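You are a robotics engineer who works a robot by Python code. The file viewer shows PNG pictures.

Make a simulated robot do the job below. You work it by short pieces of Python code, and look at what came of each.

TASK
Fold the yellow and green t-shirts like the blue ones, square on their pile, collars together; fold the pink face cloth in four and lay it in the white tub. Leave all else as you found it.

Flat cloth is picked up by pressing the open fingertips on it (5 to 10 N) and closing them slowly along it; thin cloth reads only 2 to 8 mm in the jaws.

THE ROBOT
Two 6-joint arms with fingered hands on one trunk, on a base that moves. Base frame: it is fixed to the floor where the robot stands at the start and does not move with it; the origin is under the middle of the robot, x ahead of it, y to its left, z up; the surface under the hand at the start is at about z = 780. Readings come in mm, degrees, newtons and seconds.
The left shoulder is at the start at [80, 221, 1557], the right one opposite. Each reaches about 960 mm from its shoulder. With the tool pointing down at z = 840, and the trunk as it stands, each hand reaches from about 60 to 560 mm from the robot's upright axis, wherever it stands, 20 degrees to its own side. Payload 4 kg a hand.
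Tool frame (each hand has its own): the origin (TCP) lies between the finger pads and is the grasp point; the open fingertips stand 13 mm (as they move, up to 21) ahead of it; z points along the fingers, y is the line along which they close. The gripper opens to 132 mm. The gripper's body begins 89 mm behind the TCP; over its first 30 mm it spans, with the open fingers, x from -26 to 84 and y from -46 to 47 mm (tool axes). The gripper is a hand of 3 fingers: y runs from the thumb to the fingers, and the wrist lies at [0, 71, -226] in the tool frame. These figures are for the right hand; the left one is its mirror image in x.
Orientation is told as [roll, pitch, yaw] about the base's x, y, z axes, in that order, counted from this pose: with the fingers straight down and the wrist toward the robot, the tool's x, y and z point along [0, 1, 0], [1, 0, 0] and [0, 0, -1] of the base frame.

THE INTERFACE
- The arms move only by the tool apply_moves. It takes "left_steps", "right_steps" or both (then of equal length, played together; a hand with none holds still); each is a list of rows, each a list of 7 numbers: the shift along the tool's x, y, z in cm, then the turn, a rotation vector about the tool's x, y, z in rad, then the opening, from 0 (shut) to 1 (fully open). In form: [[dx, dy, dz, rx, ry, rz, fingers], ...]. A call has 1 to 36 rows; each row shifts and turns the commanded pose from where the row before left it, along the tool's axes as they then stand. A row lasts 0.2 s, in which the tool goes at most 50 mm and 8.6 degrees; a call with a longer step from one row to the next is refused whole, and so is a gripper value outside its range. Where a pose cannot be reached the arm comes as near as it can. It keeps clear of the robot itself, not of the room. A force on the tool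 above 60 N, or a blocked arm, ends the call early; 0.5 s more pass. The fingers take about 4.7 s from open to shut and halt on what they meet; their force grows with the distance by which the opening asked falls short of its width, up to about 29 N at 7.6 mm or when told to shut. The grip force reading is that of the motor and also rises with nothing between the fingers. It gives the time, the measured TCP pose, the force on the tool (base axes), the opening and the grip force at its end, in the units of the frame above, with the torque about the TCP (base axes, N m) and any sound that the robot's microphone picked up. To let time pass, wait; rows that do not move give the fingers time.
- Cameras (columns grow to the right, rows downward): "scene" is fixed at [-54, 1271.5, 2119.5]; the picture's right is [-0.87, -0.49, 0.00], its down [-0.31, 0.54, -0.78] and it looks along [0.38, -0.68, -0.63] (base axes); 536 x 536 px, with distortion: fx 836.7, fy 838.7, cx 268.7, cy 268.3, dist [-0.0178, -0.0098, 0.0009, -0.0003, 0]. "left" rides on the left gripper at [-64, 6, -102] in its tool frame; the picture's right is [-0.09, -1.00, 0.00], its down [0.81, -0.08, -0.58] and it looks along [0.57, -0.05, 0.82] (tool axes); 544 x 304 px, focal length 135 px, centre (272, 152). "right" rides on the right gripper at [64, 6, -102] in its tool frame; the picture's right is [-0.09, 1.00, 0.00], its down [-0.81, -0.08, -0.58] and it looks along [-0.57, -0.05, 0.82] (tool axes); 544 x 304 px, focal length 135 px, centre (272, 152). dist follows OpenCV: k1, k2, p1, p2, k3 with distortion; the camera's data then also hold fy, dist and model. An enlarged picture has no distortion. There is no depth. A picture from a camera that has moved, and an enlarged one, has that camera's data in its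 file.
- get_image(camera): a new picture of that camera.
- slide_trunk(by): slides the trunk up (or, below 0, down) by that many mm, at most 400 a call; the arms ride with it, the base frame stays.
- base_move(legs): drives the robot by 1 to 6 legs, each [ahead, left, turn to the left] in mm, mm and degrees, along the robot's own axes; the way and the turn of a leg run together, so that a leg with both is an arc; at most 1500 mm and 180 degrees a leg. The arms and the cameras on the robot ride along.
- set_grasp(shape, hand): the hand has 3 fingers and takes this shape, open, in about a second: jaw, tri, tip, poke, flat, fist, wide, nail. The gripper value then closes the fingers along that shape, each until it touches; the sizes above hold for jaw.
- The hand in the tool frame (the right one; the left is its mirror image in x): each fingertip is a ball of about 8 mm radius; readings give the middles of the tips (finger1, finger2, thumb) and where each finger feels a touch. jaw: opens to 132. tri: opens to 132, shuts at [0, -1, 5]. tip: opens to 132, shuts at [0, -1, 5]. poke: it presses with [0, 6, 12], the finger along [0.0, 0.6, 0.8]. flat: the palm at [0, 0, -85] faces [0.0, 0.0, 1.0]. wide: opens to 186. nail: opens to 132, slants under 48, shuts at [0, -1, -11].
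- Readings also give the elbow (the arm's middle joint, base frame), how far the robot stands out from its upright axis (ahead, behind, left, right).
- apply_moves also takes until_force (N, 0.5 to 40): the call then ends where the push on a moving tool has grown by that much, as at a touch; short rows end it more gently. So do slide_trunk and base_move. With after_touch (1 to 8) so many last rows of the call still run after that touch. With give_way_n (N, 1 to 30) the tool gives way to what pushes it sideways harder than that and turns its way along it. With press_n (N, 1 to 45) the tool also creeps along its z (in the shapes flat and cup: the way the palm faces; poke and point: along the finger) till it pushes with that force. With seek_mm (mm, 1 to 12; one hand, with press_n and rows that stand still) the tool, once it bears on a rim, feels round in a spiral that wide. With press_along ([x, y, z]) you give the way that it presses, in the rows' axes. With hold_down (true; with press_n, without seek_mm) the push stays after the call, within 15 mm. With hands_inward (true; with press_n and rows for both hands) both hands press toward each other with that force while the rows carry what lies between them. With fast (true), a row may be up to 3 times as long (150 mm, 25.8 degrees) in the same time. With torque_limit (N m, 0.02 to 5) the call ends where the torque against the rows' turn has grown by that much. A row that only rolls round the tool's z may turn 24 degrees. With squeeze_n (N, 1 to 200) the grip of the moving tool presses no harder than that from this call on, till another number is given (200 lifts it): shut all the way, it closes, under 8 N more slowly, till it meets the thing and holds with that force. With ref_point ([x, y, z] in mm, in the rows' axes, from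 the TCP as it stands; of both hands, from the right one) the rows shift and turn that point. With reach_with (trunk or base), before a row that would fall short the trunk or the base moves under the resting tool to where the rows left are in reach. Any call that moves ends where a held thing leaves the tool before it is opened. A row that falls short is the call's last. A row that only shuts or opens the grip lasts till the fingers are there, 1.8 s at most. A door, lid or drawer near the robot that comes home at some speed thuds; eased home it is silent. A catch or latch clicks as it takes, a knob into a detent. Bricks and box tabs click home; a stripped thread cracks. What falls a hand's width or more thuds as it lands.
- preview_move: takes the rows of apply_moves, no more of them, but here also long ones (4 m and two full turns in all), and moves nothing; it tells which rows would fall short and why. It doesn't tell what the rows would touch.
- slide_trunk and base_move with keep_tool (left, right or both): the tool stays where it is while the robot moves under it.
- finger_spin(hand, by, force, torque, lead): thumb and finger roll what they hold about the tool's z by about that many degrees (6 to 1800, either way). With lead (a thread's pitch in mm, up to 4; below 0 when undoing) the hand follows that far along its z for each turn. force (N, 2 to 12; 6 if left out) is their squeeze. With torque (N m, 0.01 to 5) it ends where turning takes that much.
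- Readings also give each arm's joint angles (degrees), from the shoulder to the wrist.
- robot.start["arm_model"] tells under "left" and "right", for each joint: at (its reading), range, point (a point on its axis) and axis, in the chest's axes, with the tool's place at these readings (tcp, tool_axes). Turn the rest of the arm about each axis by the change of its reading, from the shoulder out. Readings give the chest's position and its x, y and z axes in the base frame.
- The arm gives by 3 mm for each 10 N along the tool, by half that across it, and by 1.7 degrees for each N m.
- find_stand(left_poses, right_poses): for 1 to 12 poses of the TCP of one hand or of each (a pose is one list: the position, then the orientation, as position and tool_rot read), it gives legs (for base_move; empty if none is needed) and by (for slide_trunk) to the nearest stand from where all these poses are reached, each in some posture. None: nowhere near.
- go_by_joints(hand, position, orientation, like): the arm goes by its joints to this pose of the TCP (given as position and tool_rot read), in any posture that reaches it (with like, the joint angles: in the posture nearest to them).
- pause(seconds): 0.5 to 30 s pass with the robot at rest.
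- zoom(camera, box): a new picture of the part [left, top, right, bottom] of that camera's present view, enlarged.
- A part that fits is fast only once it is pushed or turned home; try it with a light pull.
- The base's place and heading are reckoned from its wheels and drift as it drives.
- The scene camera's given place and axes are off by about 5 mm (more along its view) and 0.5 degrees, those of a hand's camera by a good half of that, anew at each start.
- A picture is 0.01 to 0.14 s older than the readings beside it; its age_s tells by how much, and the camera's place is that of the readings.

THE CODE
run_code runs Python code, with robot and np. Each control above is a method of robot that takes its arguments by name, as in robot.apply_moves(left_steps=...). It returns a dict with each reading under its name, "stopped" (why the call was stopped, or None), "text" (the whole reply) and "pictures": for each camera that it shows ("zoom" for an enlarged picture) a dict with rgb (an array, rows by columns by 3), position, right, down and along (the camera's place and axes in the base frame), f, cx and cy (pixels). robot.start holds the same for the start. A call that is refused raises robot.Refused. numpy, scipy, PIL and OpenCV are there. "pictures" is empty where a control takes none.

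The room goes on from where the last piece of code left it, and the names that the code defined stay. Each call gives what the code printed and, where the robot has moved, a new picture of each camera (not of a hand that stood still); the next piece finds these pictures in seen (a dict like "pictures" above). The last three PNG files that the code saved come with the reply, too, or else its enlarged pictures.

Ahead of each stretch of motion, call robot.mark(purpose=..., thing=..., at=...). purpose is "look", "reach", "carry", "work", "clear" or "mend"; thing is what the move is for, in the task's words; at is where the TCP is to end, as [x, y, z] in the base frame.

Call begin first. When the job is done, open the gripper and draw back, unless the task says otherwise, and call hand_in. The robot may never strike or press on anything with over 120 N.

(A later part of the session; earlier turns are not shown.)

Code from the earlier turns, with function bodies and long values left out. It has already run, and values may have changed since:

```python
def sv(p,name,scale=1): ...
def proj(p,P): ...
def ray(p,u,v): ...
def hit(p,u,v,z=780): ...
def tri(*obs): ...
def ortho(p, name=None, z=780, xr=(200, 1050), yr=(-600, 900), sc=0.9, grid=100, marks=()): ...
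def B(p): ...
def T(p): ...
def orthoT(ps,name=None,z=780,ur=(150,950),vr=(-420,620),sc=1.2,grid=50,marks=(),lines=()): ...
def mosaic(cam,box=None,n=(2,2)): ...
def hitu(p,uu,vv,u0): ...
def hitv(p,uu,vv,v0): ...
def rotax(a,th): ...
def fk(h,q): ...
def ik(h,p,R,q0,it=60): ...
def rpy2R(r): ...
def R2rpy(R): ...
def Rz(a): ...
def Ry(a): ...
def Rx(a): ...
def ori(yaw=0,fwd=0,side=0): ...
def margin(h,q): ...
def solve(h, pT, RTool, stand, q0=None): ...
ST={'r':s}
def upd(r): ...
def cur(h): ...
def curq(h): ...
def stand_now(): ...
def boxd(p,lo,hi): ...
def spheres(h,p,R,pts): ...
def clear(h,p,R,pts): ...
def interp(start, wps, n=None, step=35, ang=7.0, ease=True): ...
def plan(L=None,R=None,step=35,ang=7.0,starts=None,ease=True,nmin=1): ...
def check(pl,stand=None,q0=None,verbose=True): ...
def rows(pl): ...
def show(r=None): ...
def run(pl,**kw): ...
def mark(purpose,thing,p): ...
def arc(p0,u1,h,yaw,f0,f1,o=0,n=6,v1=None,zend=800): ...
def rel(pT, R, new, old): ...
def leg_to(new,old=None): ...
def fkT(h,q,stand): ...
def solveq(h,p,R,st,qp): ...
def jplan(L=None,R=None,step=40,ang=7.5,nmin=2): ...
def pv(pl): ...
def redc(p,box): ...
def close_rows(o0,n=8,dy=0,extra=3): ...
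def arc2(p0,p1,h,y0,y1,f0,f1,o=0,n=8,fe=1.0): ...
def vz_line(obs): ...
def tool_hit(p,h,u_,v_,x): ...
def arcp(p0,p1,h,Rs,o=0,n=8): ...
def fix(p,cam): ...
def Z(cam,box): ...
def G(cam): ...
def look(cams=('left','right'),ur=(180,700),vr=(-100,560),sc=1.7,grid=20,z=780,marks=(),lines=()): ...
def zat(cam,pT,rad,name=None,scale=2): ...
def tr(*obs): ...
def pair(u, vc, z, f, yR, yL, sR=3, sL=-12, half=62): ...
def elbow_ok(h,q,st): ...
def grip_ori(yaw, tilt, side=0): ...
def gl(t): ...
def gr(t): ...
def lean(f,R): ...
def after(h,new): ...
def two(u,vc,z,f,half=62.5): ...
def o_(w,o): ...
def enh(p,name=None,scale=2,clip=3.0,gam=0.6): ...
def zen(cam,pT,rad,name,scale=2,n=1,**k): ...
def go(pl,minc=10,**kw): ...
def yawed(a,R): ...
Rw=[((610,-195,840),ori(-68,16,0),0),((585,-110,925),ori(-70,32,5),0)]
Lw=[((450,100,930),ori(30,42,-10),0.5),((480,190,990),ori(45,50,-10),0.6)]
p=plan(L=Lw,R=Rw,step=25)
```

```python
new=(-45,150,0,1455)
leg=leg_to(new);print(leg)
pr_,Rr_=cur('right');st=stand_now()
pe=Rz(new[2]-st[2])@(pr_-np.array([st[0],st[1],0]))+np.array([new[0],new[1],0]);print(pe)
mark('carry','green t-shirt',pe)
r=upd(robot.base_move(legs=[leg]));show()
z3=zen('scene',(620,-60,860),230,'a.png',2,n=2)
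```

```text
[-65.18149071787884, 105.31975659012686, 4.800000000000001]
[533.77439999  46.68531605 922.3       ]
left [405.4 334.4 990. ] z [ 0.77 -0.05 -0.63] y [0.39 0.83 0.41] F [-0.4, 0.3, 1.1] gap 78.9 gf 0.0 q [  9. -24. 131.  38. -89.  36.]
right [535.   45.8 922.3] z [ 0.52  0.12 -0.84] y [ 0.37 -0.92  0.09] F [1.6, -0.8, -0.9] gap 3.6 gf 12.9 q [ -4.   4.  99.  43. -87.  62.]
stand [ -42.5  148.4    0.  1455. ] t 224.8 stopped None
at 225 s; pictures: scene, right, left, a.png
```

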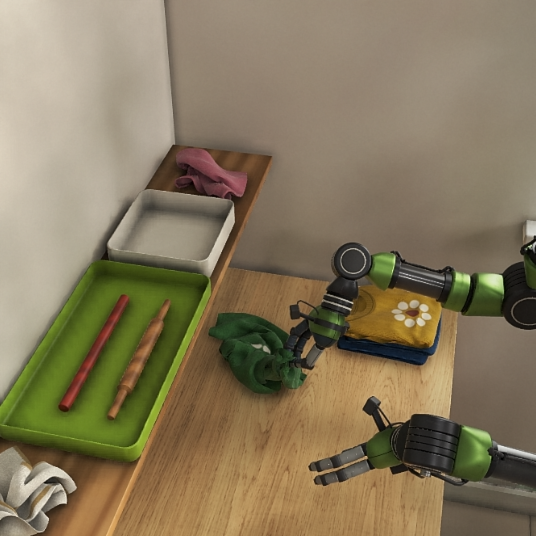

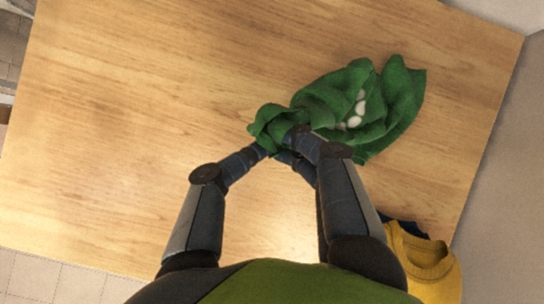

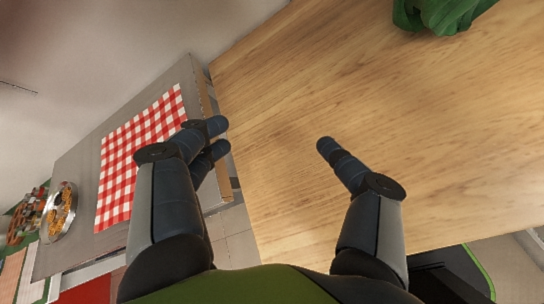

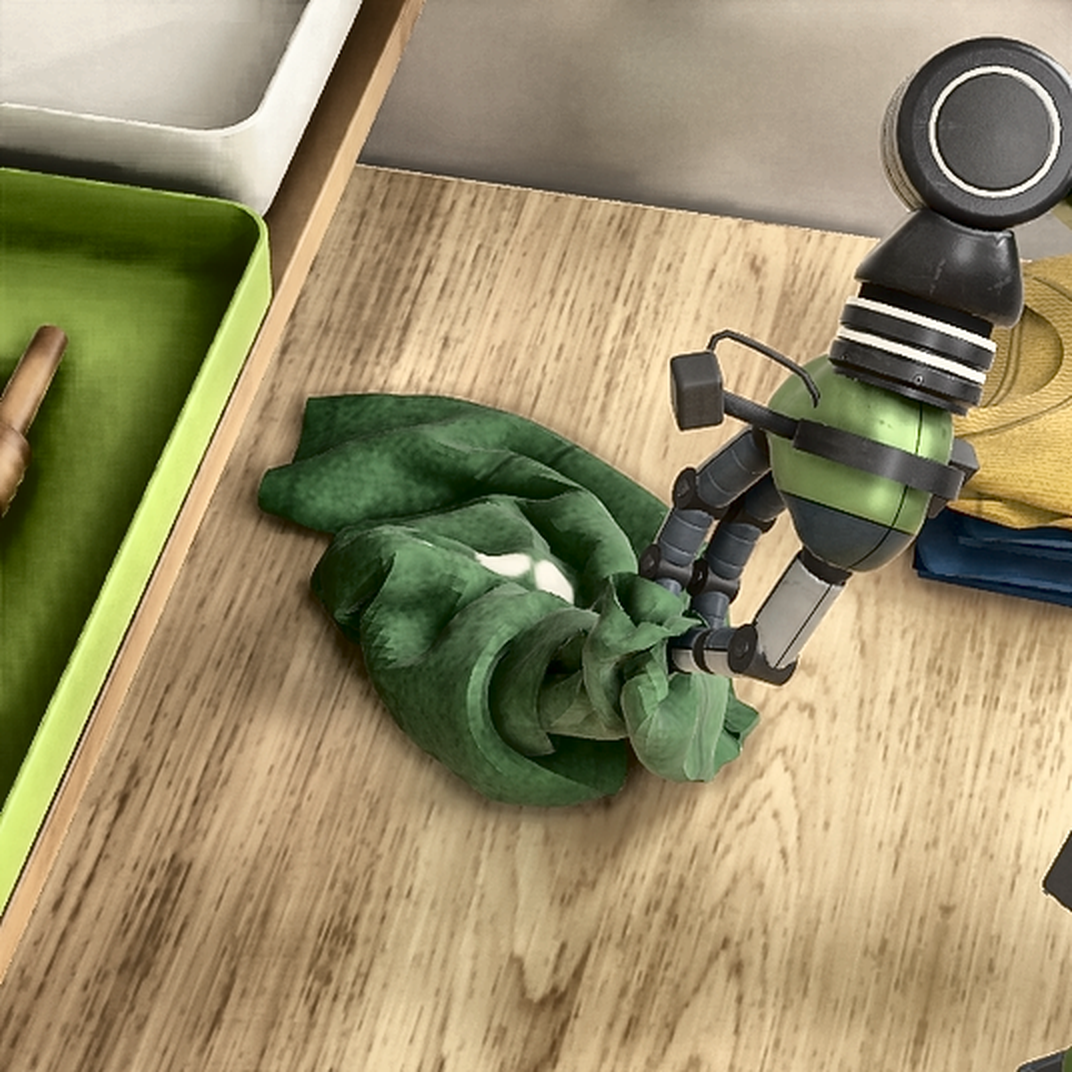

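```python
Rw=[((520,85,1020),ori(-70,42,6),0),((495,125,1160),ori(-75,56,8),0),((480,140,1300),ori(-80,68,8),0)]
p=plan(R=Rw,step=28)
mark('carry','green t-shirt',(480,140,1300))
go(p); show()
z3=zen('scene',(500,130,1020),320,'a.png',2,n=2)
enh(G('right'),'b.png',2);enh(G('left'),'c.png',2)
```

```text
right {'n': 16, 'err': np.float64(0.0), 'margin': 1, 'jump': 5, 'clear': (122, 'shelf', 1), 'q': array([-29.,   9., 146.,  16., -84.,  96.])}
['every row is in reach']
left [405.2 335.  990. ] z [ 0.77 -0.05 -0.63] y [0.39 0.83 0.41] F [-0.4, 0.7, 1.0] gap 78.9 gf 0.0 q [  9. -24. 131.  38. -89.  36.]
right [ 480.4  141.  1299.7] z [ 0.93  0.06 -0.37] y [ 0.07 -1.    0.02] F [2.2, -0.7, -2.2] gap 3.6 gf 29.2 q [-29.   9. 147.  16. -84.  96.]
stand [ -42.5  148.4    0.  1455. ] t 228.8 stopped None
at 230 s; pictures: scene, right, a.png, b.png, c.png
```

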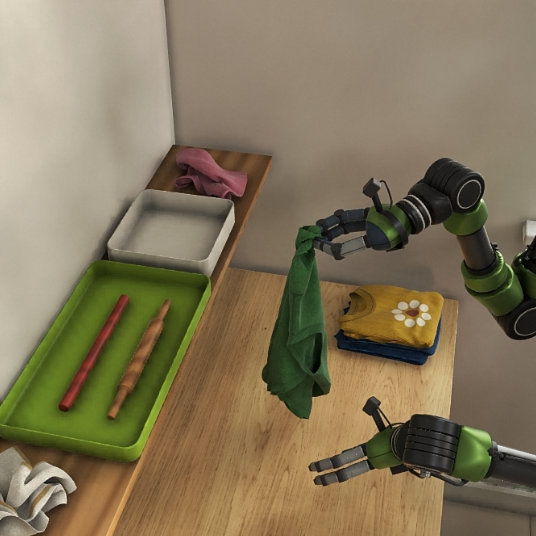

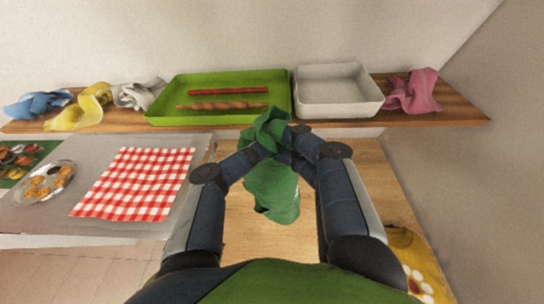

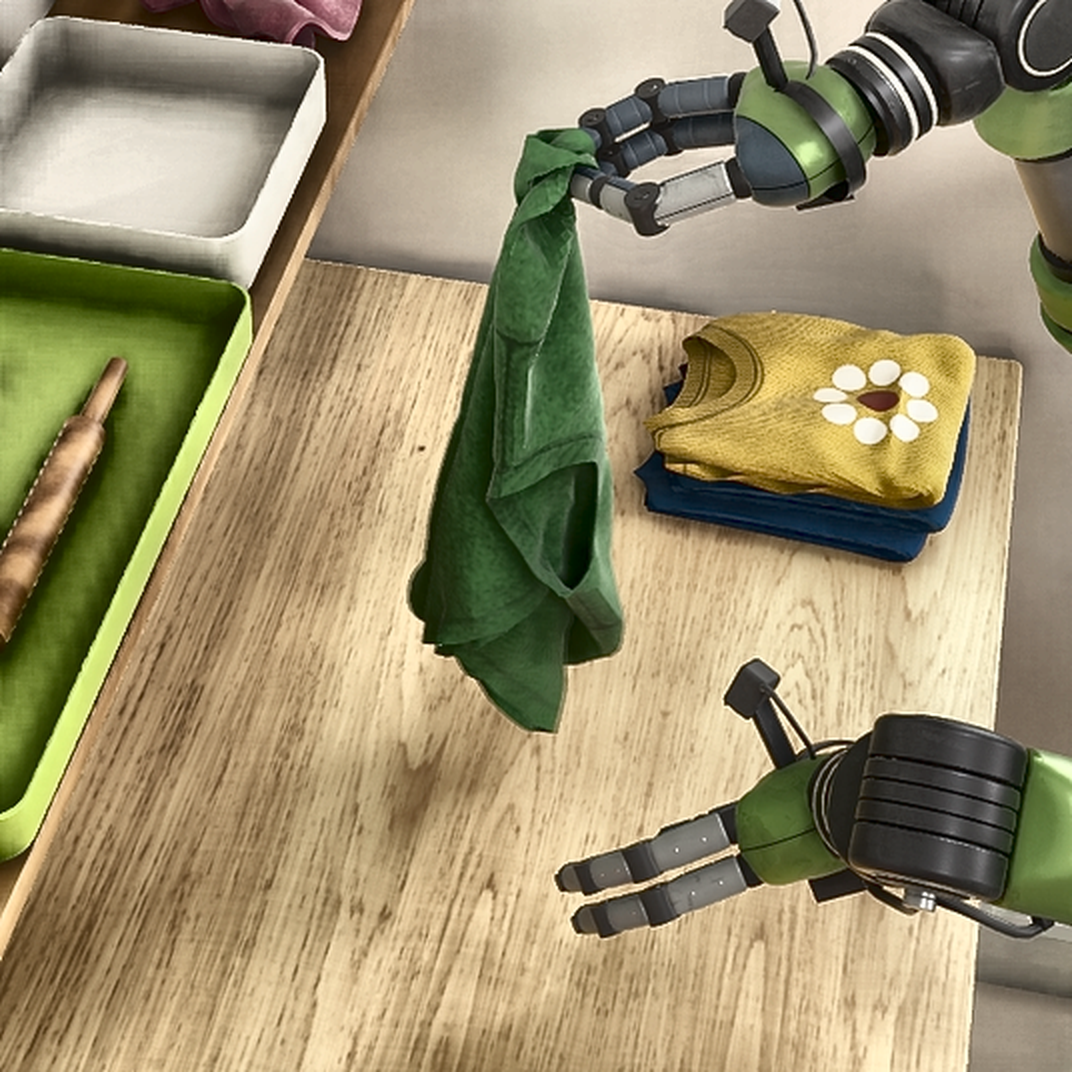

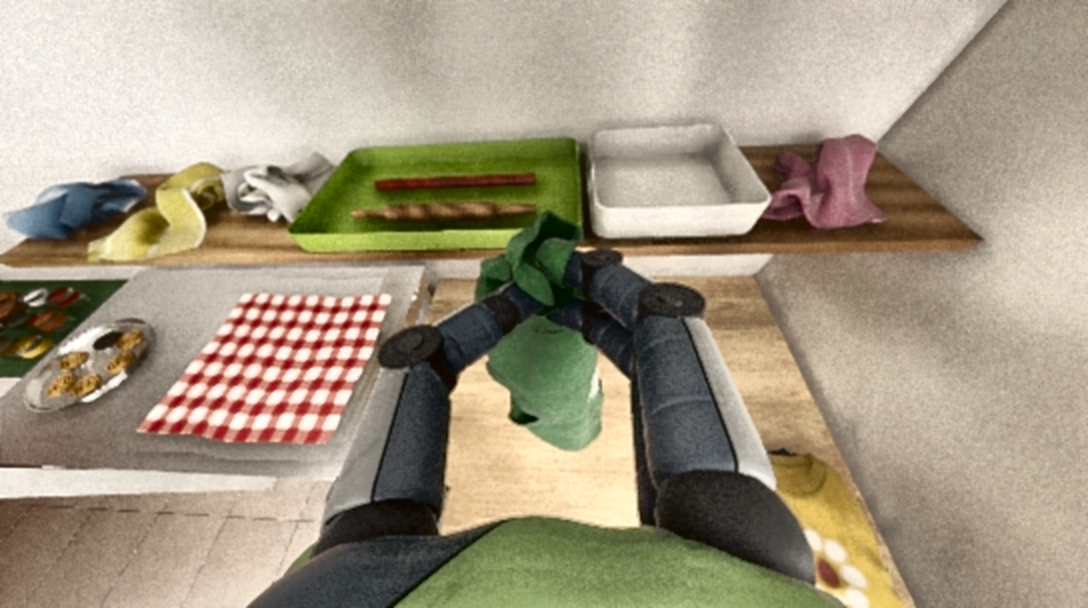

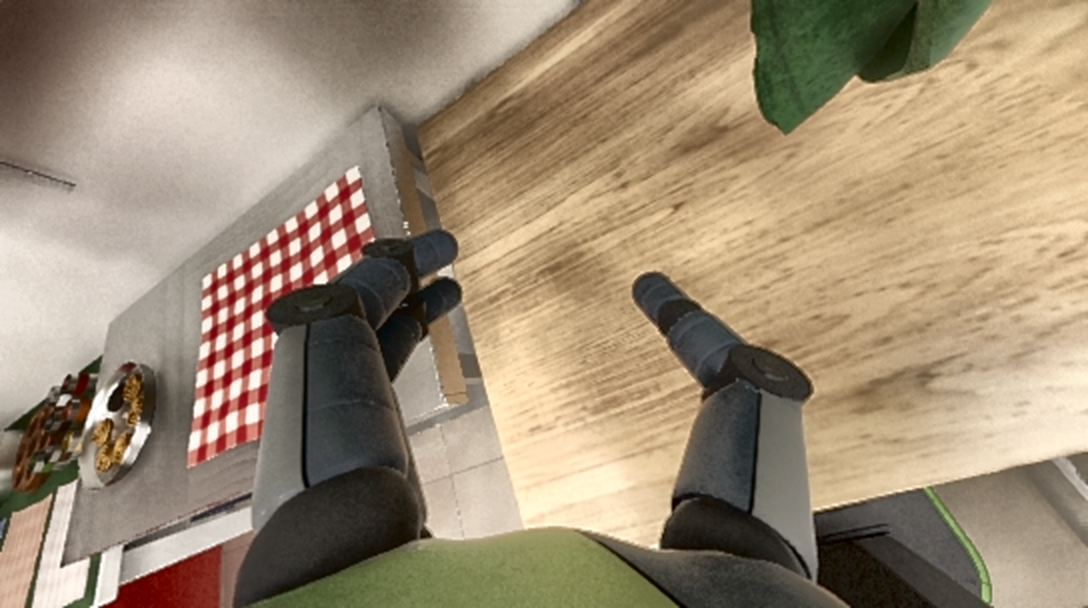

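```python
zs1=zen('scene',(490,145,1190),130,'a.png',2,n=4,gam=0.5)
zs2=zen('scene',(490,145,970),140,'b.png',2,n=4,gam=0.5)
zr1=zen('right',(480,140,950),150,'c.png',2,n=4,gam=0.5)
SAVE={}
SAVE['r_tub']=zat('right',(790,-50,1160),130);SAVE['r_pink']=zat('right',(790,-250,1150),100);SAVE['r_full']=G('right')
SAVE['s_tub']=zat('scene',(790,-50,1160),160);SAVE['s_pink']=zat('scene',(790,-250,1150),130);SAVE['s_pile']=zat('scene',(365,-233,830),170)
```

```text
at 231 s; pictures: a.png, b.png, c.png
```

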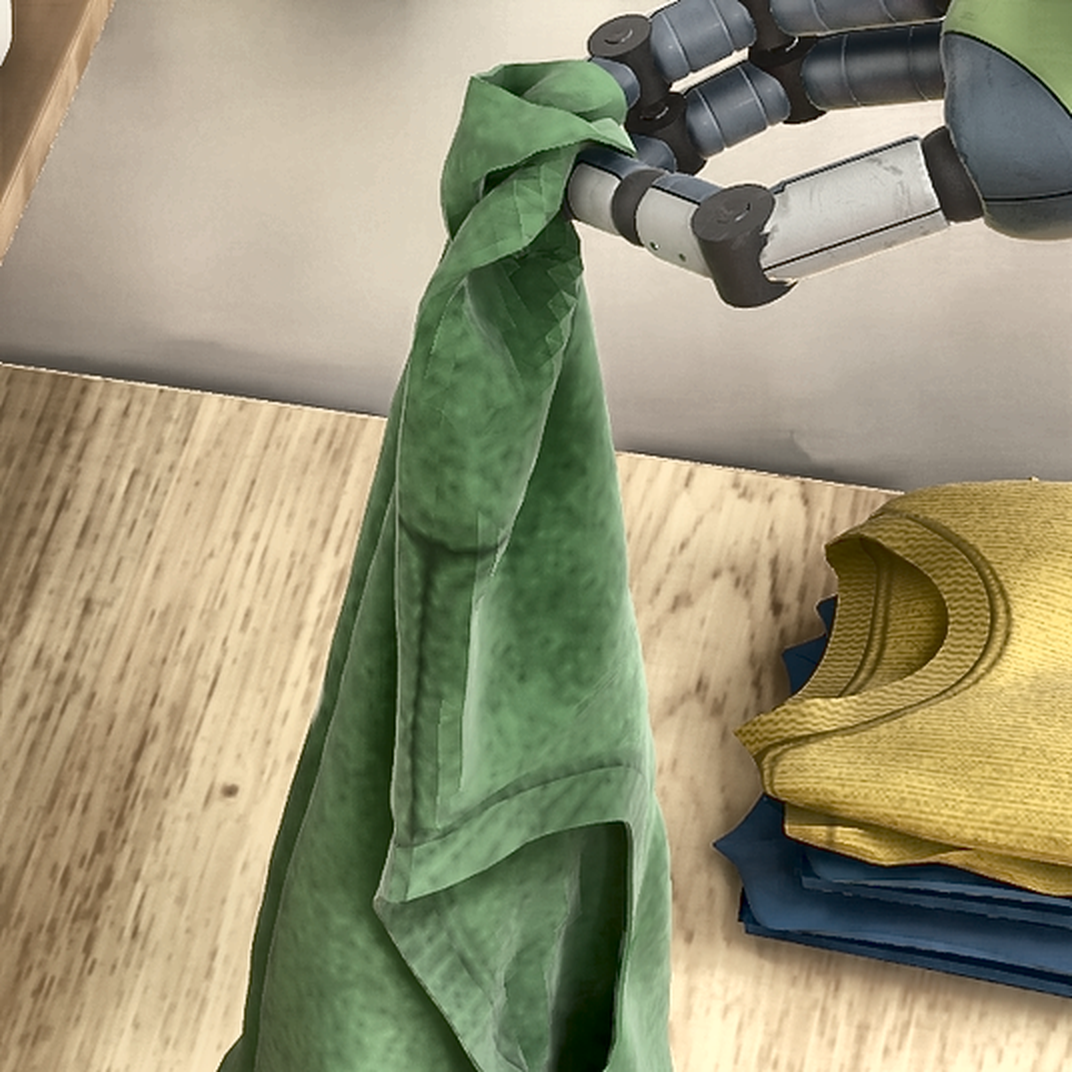

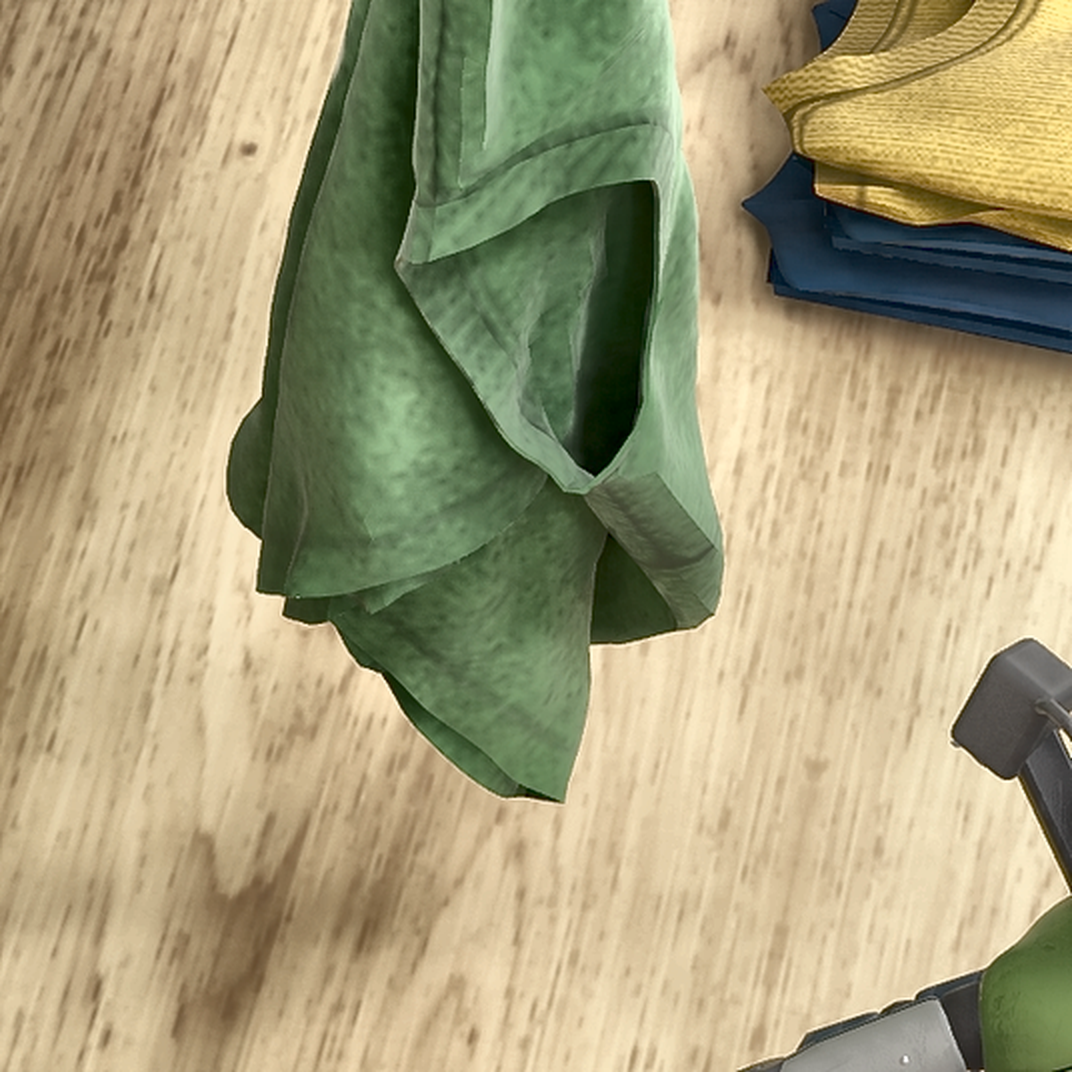

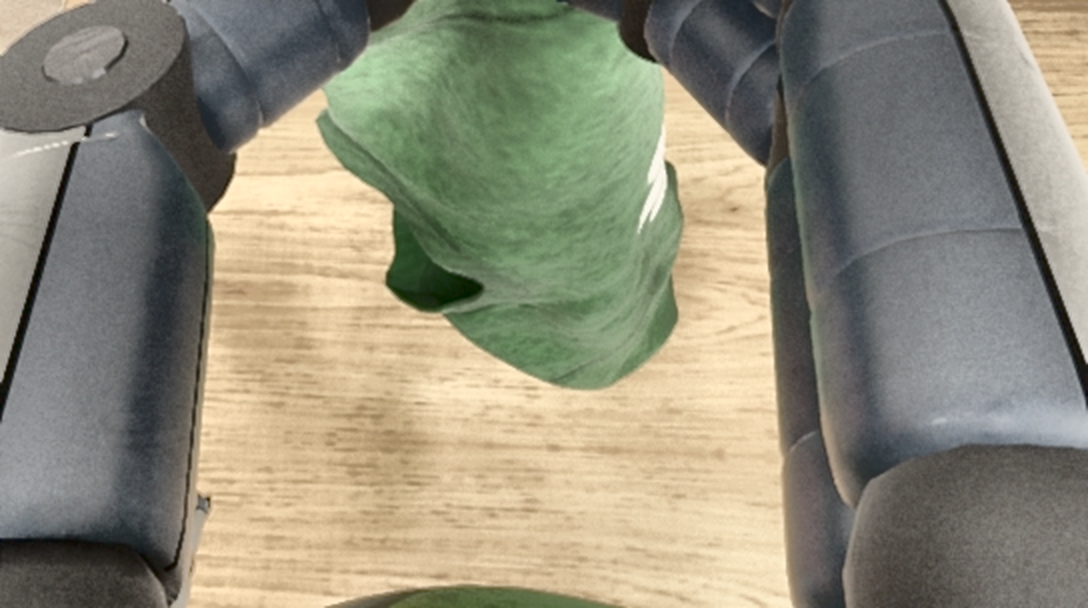

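```python
print('N1');tr((zs2,398,262),(zr1,318,120))
print('N2');tr((zs2,575,492),(zr1,388,282));tr((zs2,585,490),(zr1,400,300))
print('collar front');tr((zs2,655,182),(zr1,392,205));tr((zs2,645,400),(zr1,482,290))
print('sh end');tr((zs2,720,560),(zr1,600,388));tr((zs2,715,615),(zr1,600,388))
g=G('left');g['s']=1
zl=Z('left',(360,0,520,90));zl['s']=2;enh(zl,'a.png',2,gam=0.5)
zr2=Z('right',(235,160,315,230));zr2['s']=2;enh(zr2,'b.png',2,gam=0.5)
zs3=zen('scene',(450,150,1000),80,'c.png',2,n=4,gam=0.5)
```

```text
N1
[ 512.  215. 1128.] [2.7 2.7]
N2
[ 472.  201. 1048.] [0.2 0.2]
[ 468.  197. 1044.] [1.9 1.9]
collar front
[ 468.  184. 1142.] [9.6 9.6]
[ 466.  164. 1046.] [4.7 4.7]
sh end
[446. 115. 941.] [0.2 0.2]
[447. 114. 919.] [0.9 0.9]
at 231 s; pictures: a.png, b.png, c.png
```

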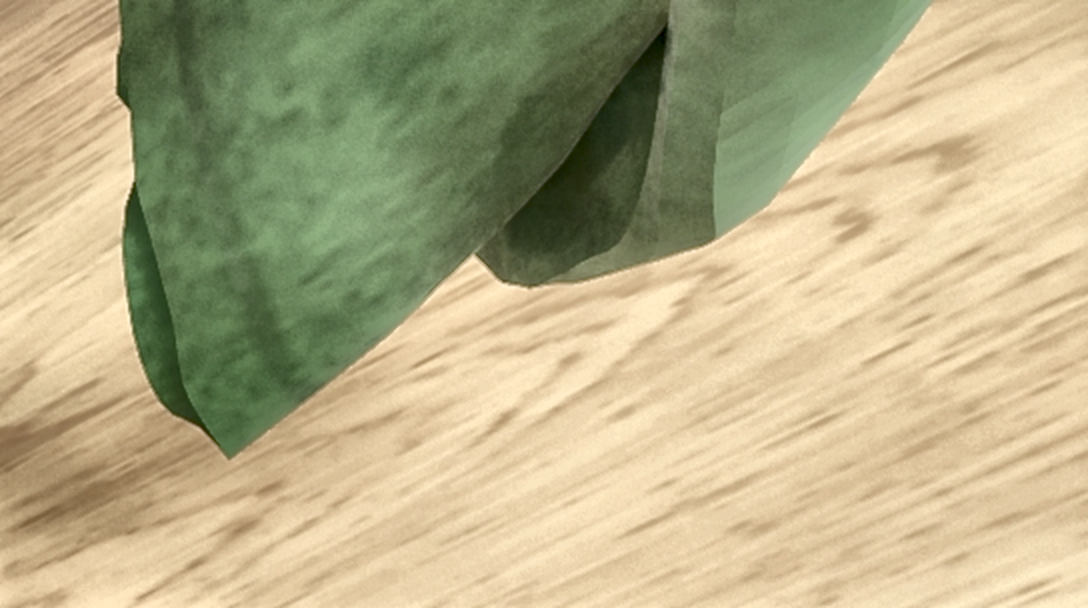

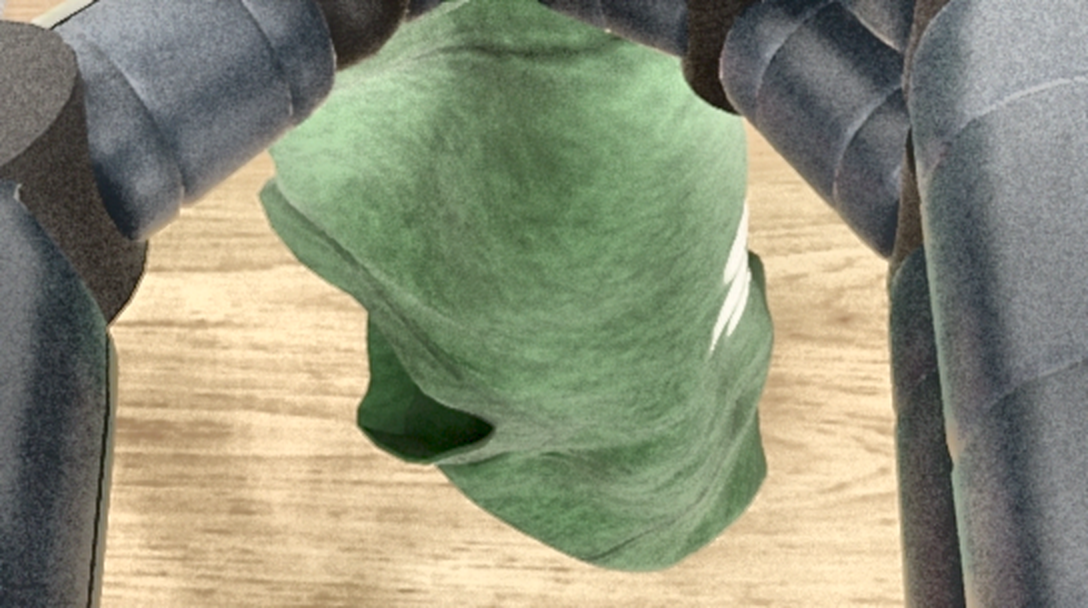

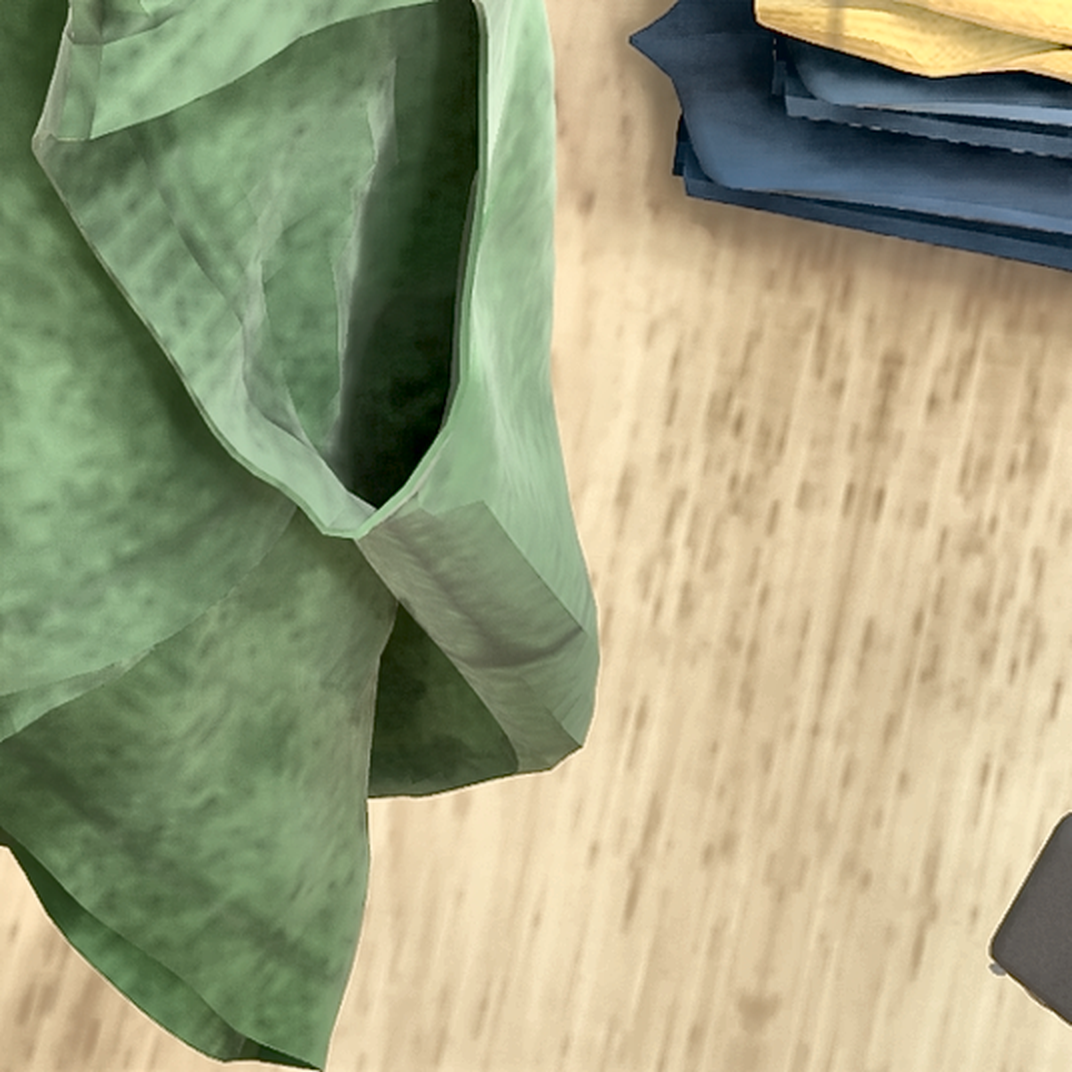

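```python
tr((zs3,582,745),(zl,715,240));tr((zs3,550,768),(zl,650,262));tr((zs3,400,797),(zl,530,285));tr((zs3,325,1068),(zl,230,458))
def rayT(p,x,y):
    a=T(hit(p,x/p.get('s',1),y/p.get('s',1),900));b=T(hit(p,x/p.get('s',1),y/p.get('s',1),1000));return a,b
for nm,(x,y) in dict(seam=(520,660),seamF=(585,630),N2=(358,538),cF=(485,503)).items():
    print(nm,[np.round(T(hit(zs3,x/2,y/2,z))) for z in (940,970,1000,1030,1050)])
for nm,(x,y) in dict(a=(440,465),b=(520,530),c=(595,560),d=(650,570),e=(765,475),N2=(360,420)).items():
    print(nm,[np.round(T(hit(zr2,x/2,y/2,z))) for z in (910,940,970,1000,1030)])
```

```text
[445. 119. 926.] [1.2 1.2]
[450. 119. 920.] [1.1 1.1]
[477.  93. 881.] [1.8 1.8]
[481. 139. 866.] [1.6 1.6]
seam [array([457., 118., 940.]), array([453., 146., 970.]), array([ 449.,  174., 1000.]), array([ 445.,  203., 1030.]), array([ 443.,  222., 1050.])]
seamF [array([448., 109., 940.]), array([444., 138., 970.]), array([ 441.,  166., 1000.]), array([ 437.,  195., 1030.]), array([ 435.,  214., 1050.])]
N2 [array([486.,  97., 940.]), array([481., 126., 970.]), array([ 477.,  155., 1000.]), array([ 472.,  184., 1030.]), array([ 469.,  203., 1050.])]
cF [array([468.,  85., 940.]), array([464., 115., 970.]), array([ 460.,  144., 1000.]), array([ 456.,  173., 1030.]), array([ 453.,  193., 1050.])]
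a [array([482., 196., 910.]), array([477., 192., 940.]), array([473., 188., 970.]), array([ 468.,  184., 1000.]), array([ 464.,  180., 1030.])]
b [array([460., 164., 910.]), array([457., 162., 940.]), array([454., 160., 970.]), array([ 451.,  158., 1000.]), array([ 448.,  156., 1030.])]
c [array([451., 136., 910.]), array([449., 136., 940.]), array([446., 136., 970.]), array([ 444.,  135., 1000.]), array([ 441.,  135., 1030.])]
d [array([448., 116., 910.]), array([446., 117., 940.]), array([444., 118., 970.]), array([ 441.,  119., 1000.]), array([ 439.,  120., 1030.])]
e [array([481.,  72., 910.]), array([477.,  76., 940.]), array([473.,  80., 970.]), array([ 468.,   83., 1000.]), array([ 464.,   87., 1030.])]
N2 [array([497., 228., 910.]), array([492., 222., 940.]), array([486., 217., 970.]), array([ 481.,  211., 1000.]), array([ 476.,  205., 1030.])]
at 231 s; pictures: none, as the robot has not moved
```

```python
for yw,sd in [(15,-90),(25,-85),(15,-75),(30,-80),(35,-90)]:
    Rg=yawed(yw,ori(0,0,sd));P=np.array([455,150,992.])
    pre=P-Rg[:,2]*95
    p=plan(L=[(pre,Rg,0.45),(P,Rg,0.45)],step=35)
    print(yw,sd,np.round(pre));rs=check(p);pv(p)
```

```text
15 -90 [430. 242. 992.]
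left {'n': 15, 'err': np.float64(97.9), 'margin': 0, 'jump': 7, 'clear': (92, 'counter', 12), 'q': array([   2.,    9.,   70.,   85., -115.,  -12.])}
['left hand would fall short: row 7, 8, 9, 10, 11 (row 7: joint 5 at its end (1 is at the shoulder); short by 7.0 mm and 6.0 degrees; the last pose is in reach with the trunk moved by 50.0 mm; with reach_with the robot looks for a place from which the rows are in reach)']
25 -85 [ 415.  236. 1000.]
left {'n': 14, 'err': np.float64(33.7), 'margin': 0, 'jump': 7, 'clear': (123, 'counter', 11), 'q': array([   2.,    2.,   83.,   84., -107.,   -4.])}
['left hand would fall short: row 8, 9, 10 (row 8: joint 5 at its end (1 is at the shoulder); short by 3.0 mm and 2.0 degrees; another posture of the arm reaches the last pose; with reach_with the robot looks for a place from which the rows are in reach)']
15 -75 [ 431.  239. 1017.]
left {'n': 14, 'err': np.float64(98.2), 'margin': 0, 'jump': 7, 'clear': (148, 'shelf', 14), 'q': array([   1.,    8.,   82.,   77., -115.,    4.])}
['left hand would fall short: row 6, 7, 8, 9, 10 (row 6: joint 5 at its end (1 is at the shoulder); short by 9.0 mm and 6.0 degrees; the last pose is in reach with the trunk moved by 50.0 mm; with reach_with the robot looks for a place from which the rows are in reach)']
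30 -80 [ 408.  231. 1008.]
left {'n': 13, 'err': np.float64(1.7), 'margin': 0, 'jump': 7, 'clear': (156, 'counter', 10), 'q': array([   1.,   -2.,   90.,   82., -101.,    3.])}
['every row is in reach']
35 -90 [401. 228. 992.]
left {'n': 13, 'err': np.float64(0.0), 'margin': 5, 'jump': 7, 'clear': (117, 'counter', 10), 'q': array([  1.,  -4.,  85.,  89., -96.,  -8.])}
['every row is in reach']
at 231 s; pictures: scene
```

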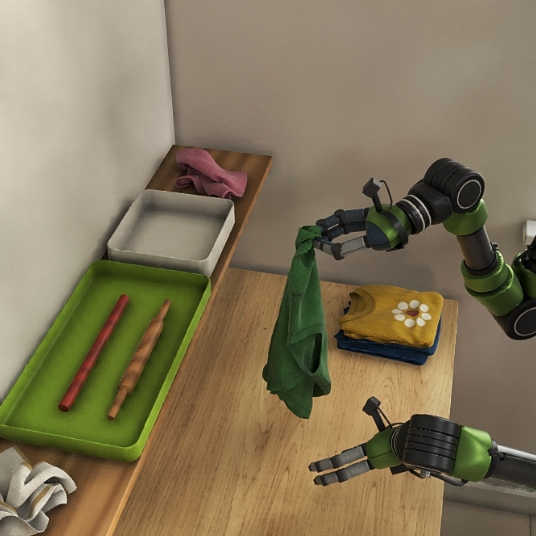

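```python
Rg=yawed(30,ori(0,0,-86));P=np.array([455,150,990.]);pre=P-Rg[:,2]*100
p=jplan(L=[(pre,Rg,0.45)])
mark('reach','green t-shirt',P)
go(p);show()
zl=zen('left',(460,150,990),90,'a.png',2,n=4,gam=0.5)
enh(G('left'),'b.png',2)
zs3=zen('scene',(450,160,990),110,'c.png',2,n=4,gam=0.5)
```

```text
IK fail left [405. 236. 997.] 12.5
left {'n': 10, 'err': np.float64(12.5), 'margin': 0, 'jump': 5, 'clear': (121, 'counter', 10), 'q': array([  17.,   -7.,   92.,   84., -115.,   -4.])}
['left hand would fall short: row 10 (row 10: joint 5 at its end (1 is at the shoulder); short by 7.0 mm and 3.0 degrees; the last pose is in reach with the trunk moved by 100.0 mm; with reach_with the robot looks for a place from which the rows are in reach)']
Traceback (most recent call last):
  File "code108", line 4, in <module>
    go(p);show()
    ~~^^^
  File "code86", line 6, in go
    if not pv(pl): raise Exception('falls short')
                   ^^^^^^^^^^^^^^^^^^^^^^^^^^^^^^
Exception: falls short
at 231 s; pictures: scene
```

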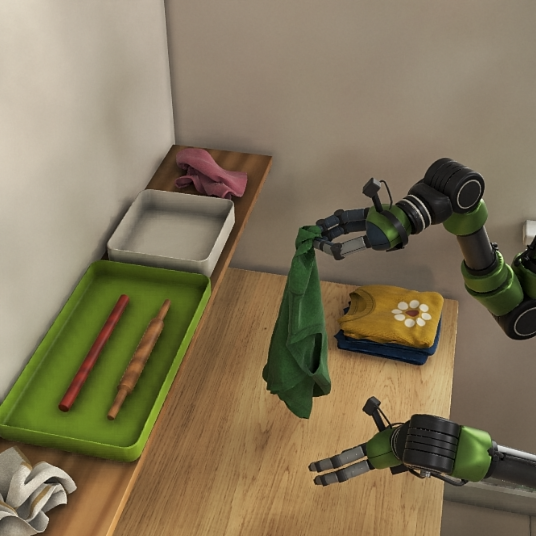

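```python
Rg=yawed(38,ori(0,0,-86));P=np.array([455,150,990.]);pre=np.array([405,232,998.])
p=jplan(L=[(pre,Rg,0.45)])
go(p);show()
zl=zen('left',(460,150,990),90,'a.png',2,n=4,gam=0.5)
enh(G('left'),'b.png',2)
zs3=zen('scene',(450,160,990),110,'c.png',2,n=4,gam=0.5)
```

```text
left {'n': 9, 'err': np.float64(0.0), 'margin': 7, 'jump': 6, 'clear': (136, 'counter', 9), 'q': array([  16.,  -12.,   97.,   85., -108.,   -4.])}
['every row is in reach']
left [405.2 231.7 997.9] z [ 0.61 -0.79 -0.07] y [0.79 0.62 0.  ] F [1.2, -0.1, 1.5] gap 59.1 gf 0.0 q [  16.  -12.   97.   85. -108.   -4.]
right [ 480.6  141.1 1299.4] z [ 0.93  0.06 -0.37] y [ 0.07 -1.    0.02] F [1.8, -0.9, -2.2] gap 3.6 gf 29.1 q [-29.   9. 147.  16. -84.  96.]
stand [ -42.5  148.4    0.  1455. ] t 233.3 stopped None
at 233 s; pictures: scene, left, a.png, b.png, c.png
```

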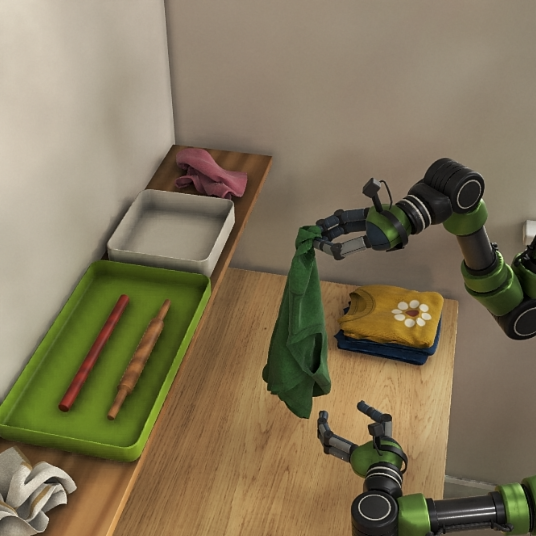

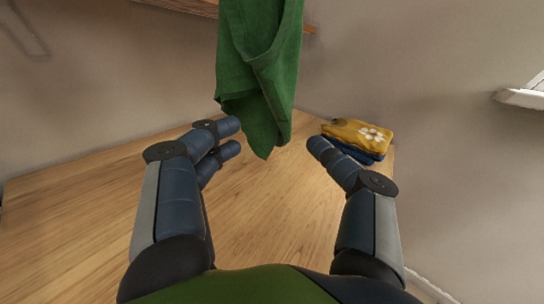

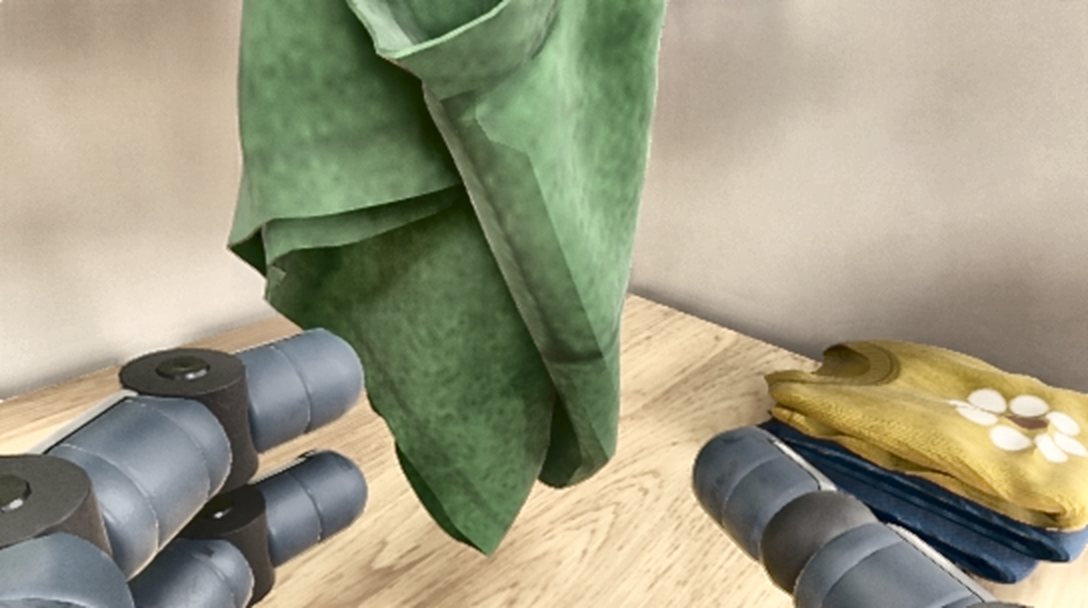

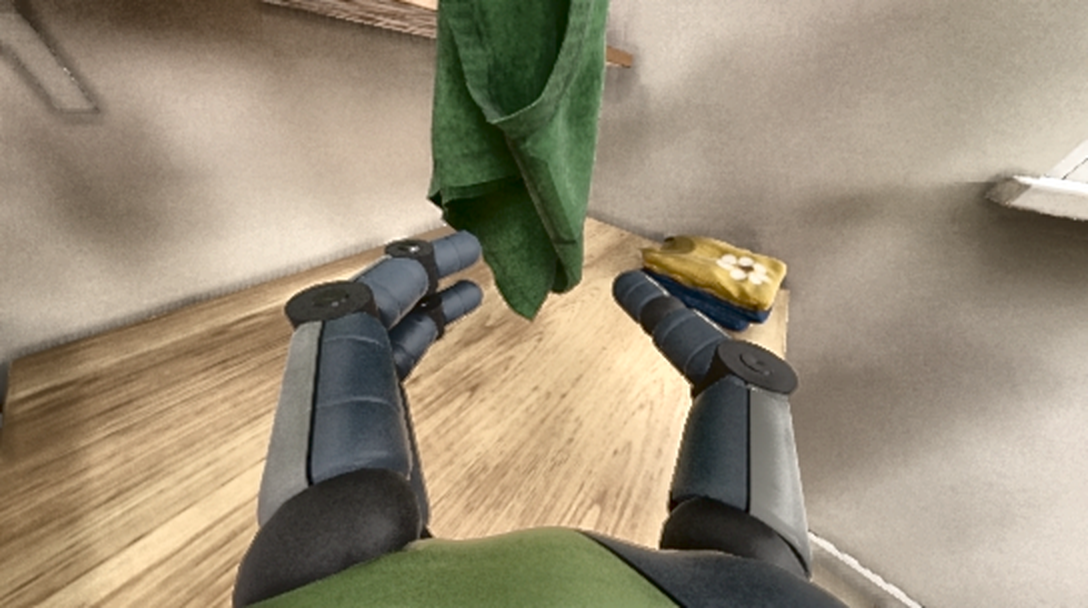

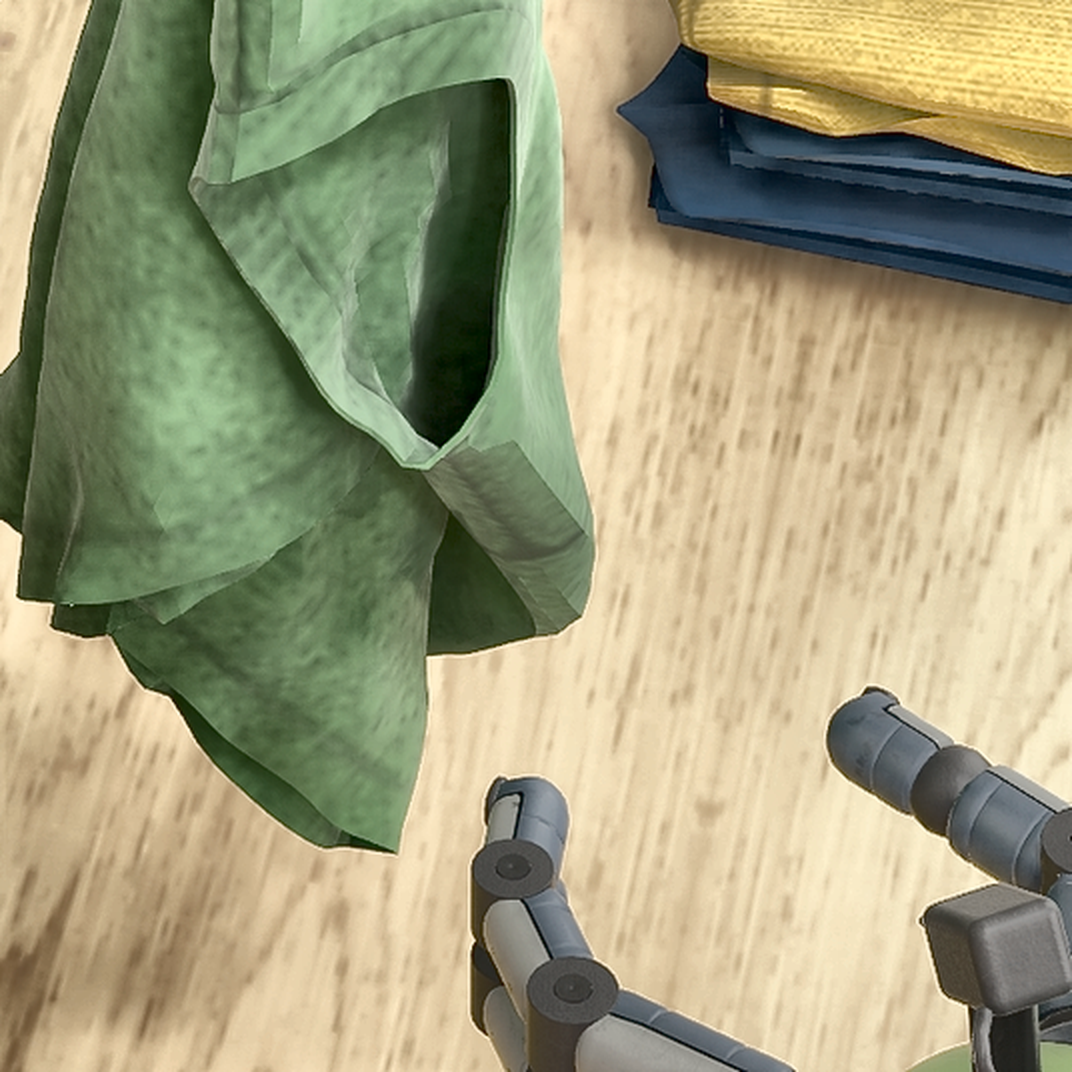

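```python
for nm,a,b in [('N2',(385,57),(410,467)),('N2f',(405,55),(428,468)),('seamF',(603,358),(585,535)),('seamB',(548,362),(495,550)),('bandF top',(528,155),(515,442)),('hemcorner',(488,553),(397,851)),('hem1',(232,247),(20,597)),('hem2',(265,220),(58,602)),('hem3',(460,185),(340,500)),('kink',(612,455),(582,615)),('hem edge',(553,410),(432,590))]:
    print(nm,end=' ');tr((zl,*a),(zs3,*b))
```

```text
N2 [ 471.  202. 1051.] [1.3 1.3]
N2f [ 467.  201. 1051.] [1.9 1.9]
seamF [443. 143. 977.] [1. 1.]
seamB [462. 143. 968.] [0.7 0.7]
bandF top [ 454.  175. 1034.] [1.1 1.1]
hemcorner [480. 143. 871.] [1.4 1.4]
hem1 [551. 196. 990.] [2.4 2.4]
hem2 [541. 194. 996.] [7.9 7.9]
hem3 [ 485.  173. 1017.] [8.7 8.7]
kink [445. 119. 928.] [1.5 1.5]
hem edge [476. 119. 932.] [4.4 4.4]
at 233 s; pictures: none, as the robot has not moved
```

```python
R1=yawed(33,ori(0,0,-87));R2=yawed(26,ori(0,0,-88))
p=plan(L=[((443,196,995),R1,0.38),((456,129,992),R2,0.36)],step=22)
mark('reach','green t-shirt',(456,129,992))
go(p);show()
zl=zen('left',(460,135,990),60,'a.png',2,n=2,gam=0.5)
zs3=zen('scene',(455,140,990),80,'c.png',2,n=2,gam=0.5)
```

```text
left {'n': 7, 'err': np.float64(0.2), 'margin': 7, 'jump': 4, 'clear': (127, 'counter', 2), 'q': array([  -1.,    2.,   81.,   87., -103.,   -7.])}
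['every row is in reach']
left [455.9 129.1 991.9] z [ 0.44 -0.9  -0.03] y [ 0.9   0.44 -0.01] F [1.5, -0.2, 1.8] gap 48.0 gf 0.1 q [  -1.    2.   81.   87. -103.   -6.]
right [ 480.7  141.1 1299.7] z [ 0.93  0.06 -0.37] y [ 0.07 -1.    0.02] F [1.1, -0.9, -1.7] gap 3.6 gf 29.2 q [-29.   9. 147.  16. -84.  96.]
stand [ -42.5  148.4    0.  1455. ] t 235.1 stopped None
at 236 s; pictures: scene, left, a.png, c.png
```

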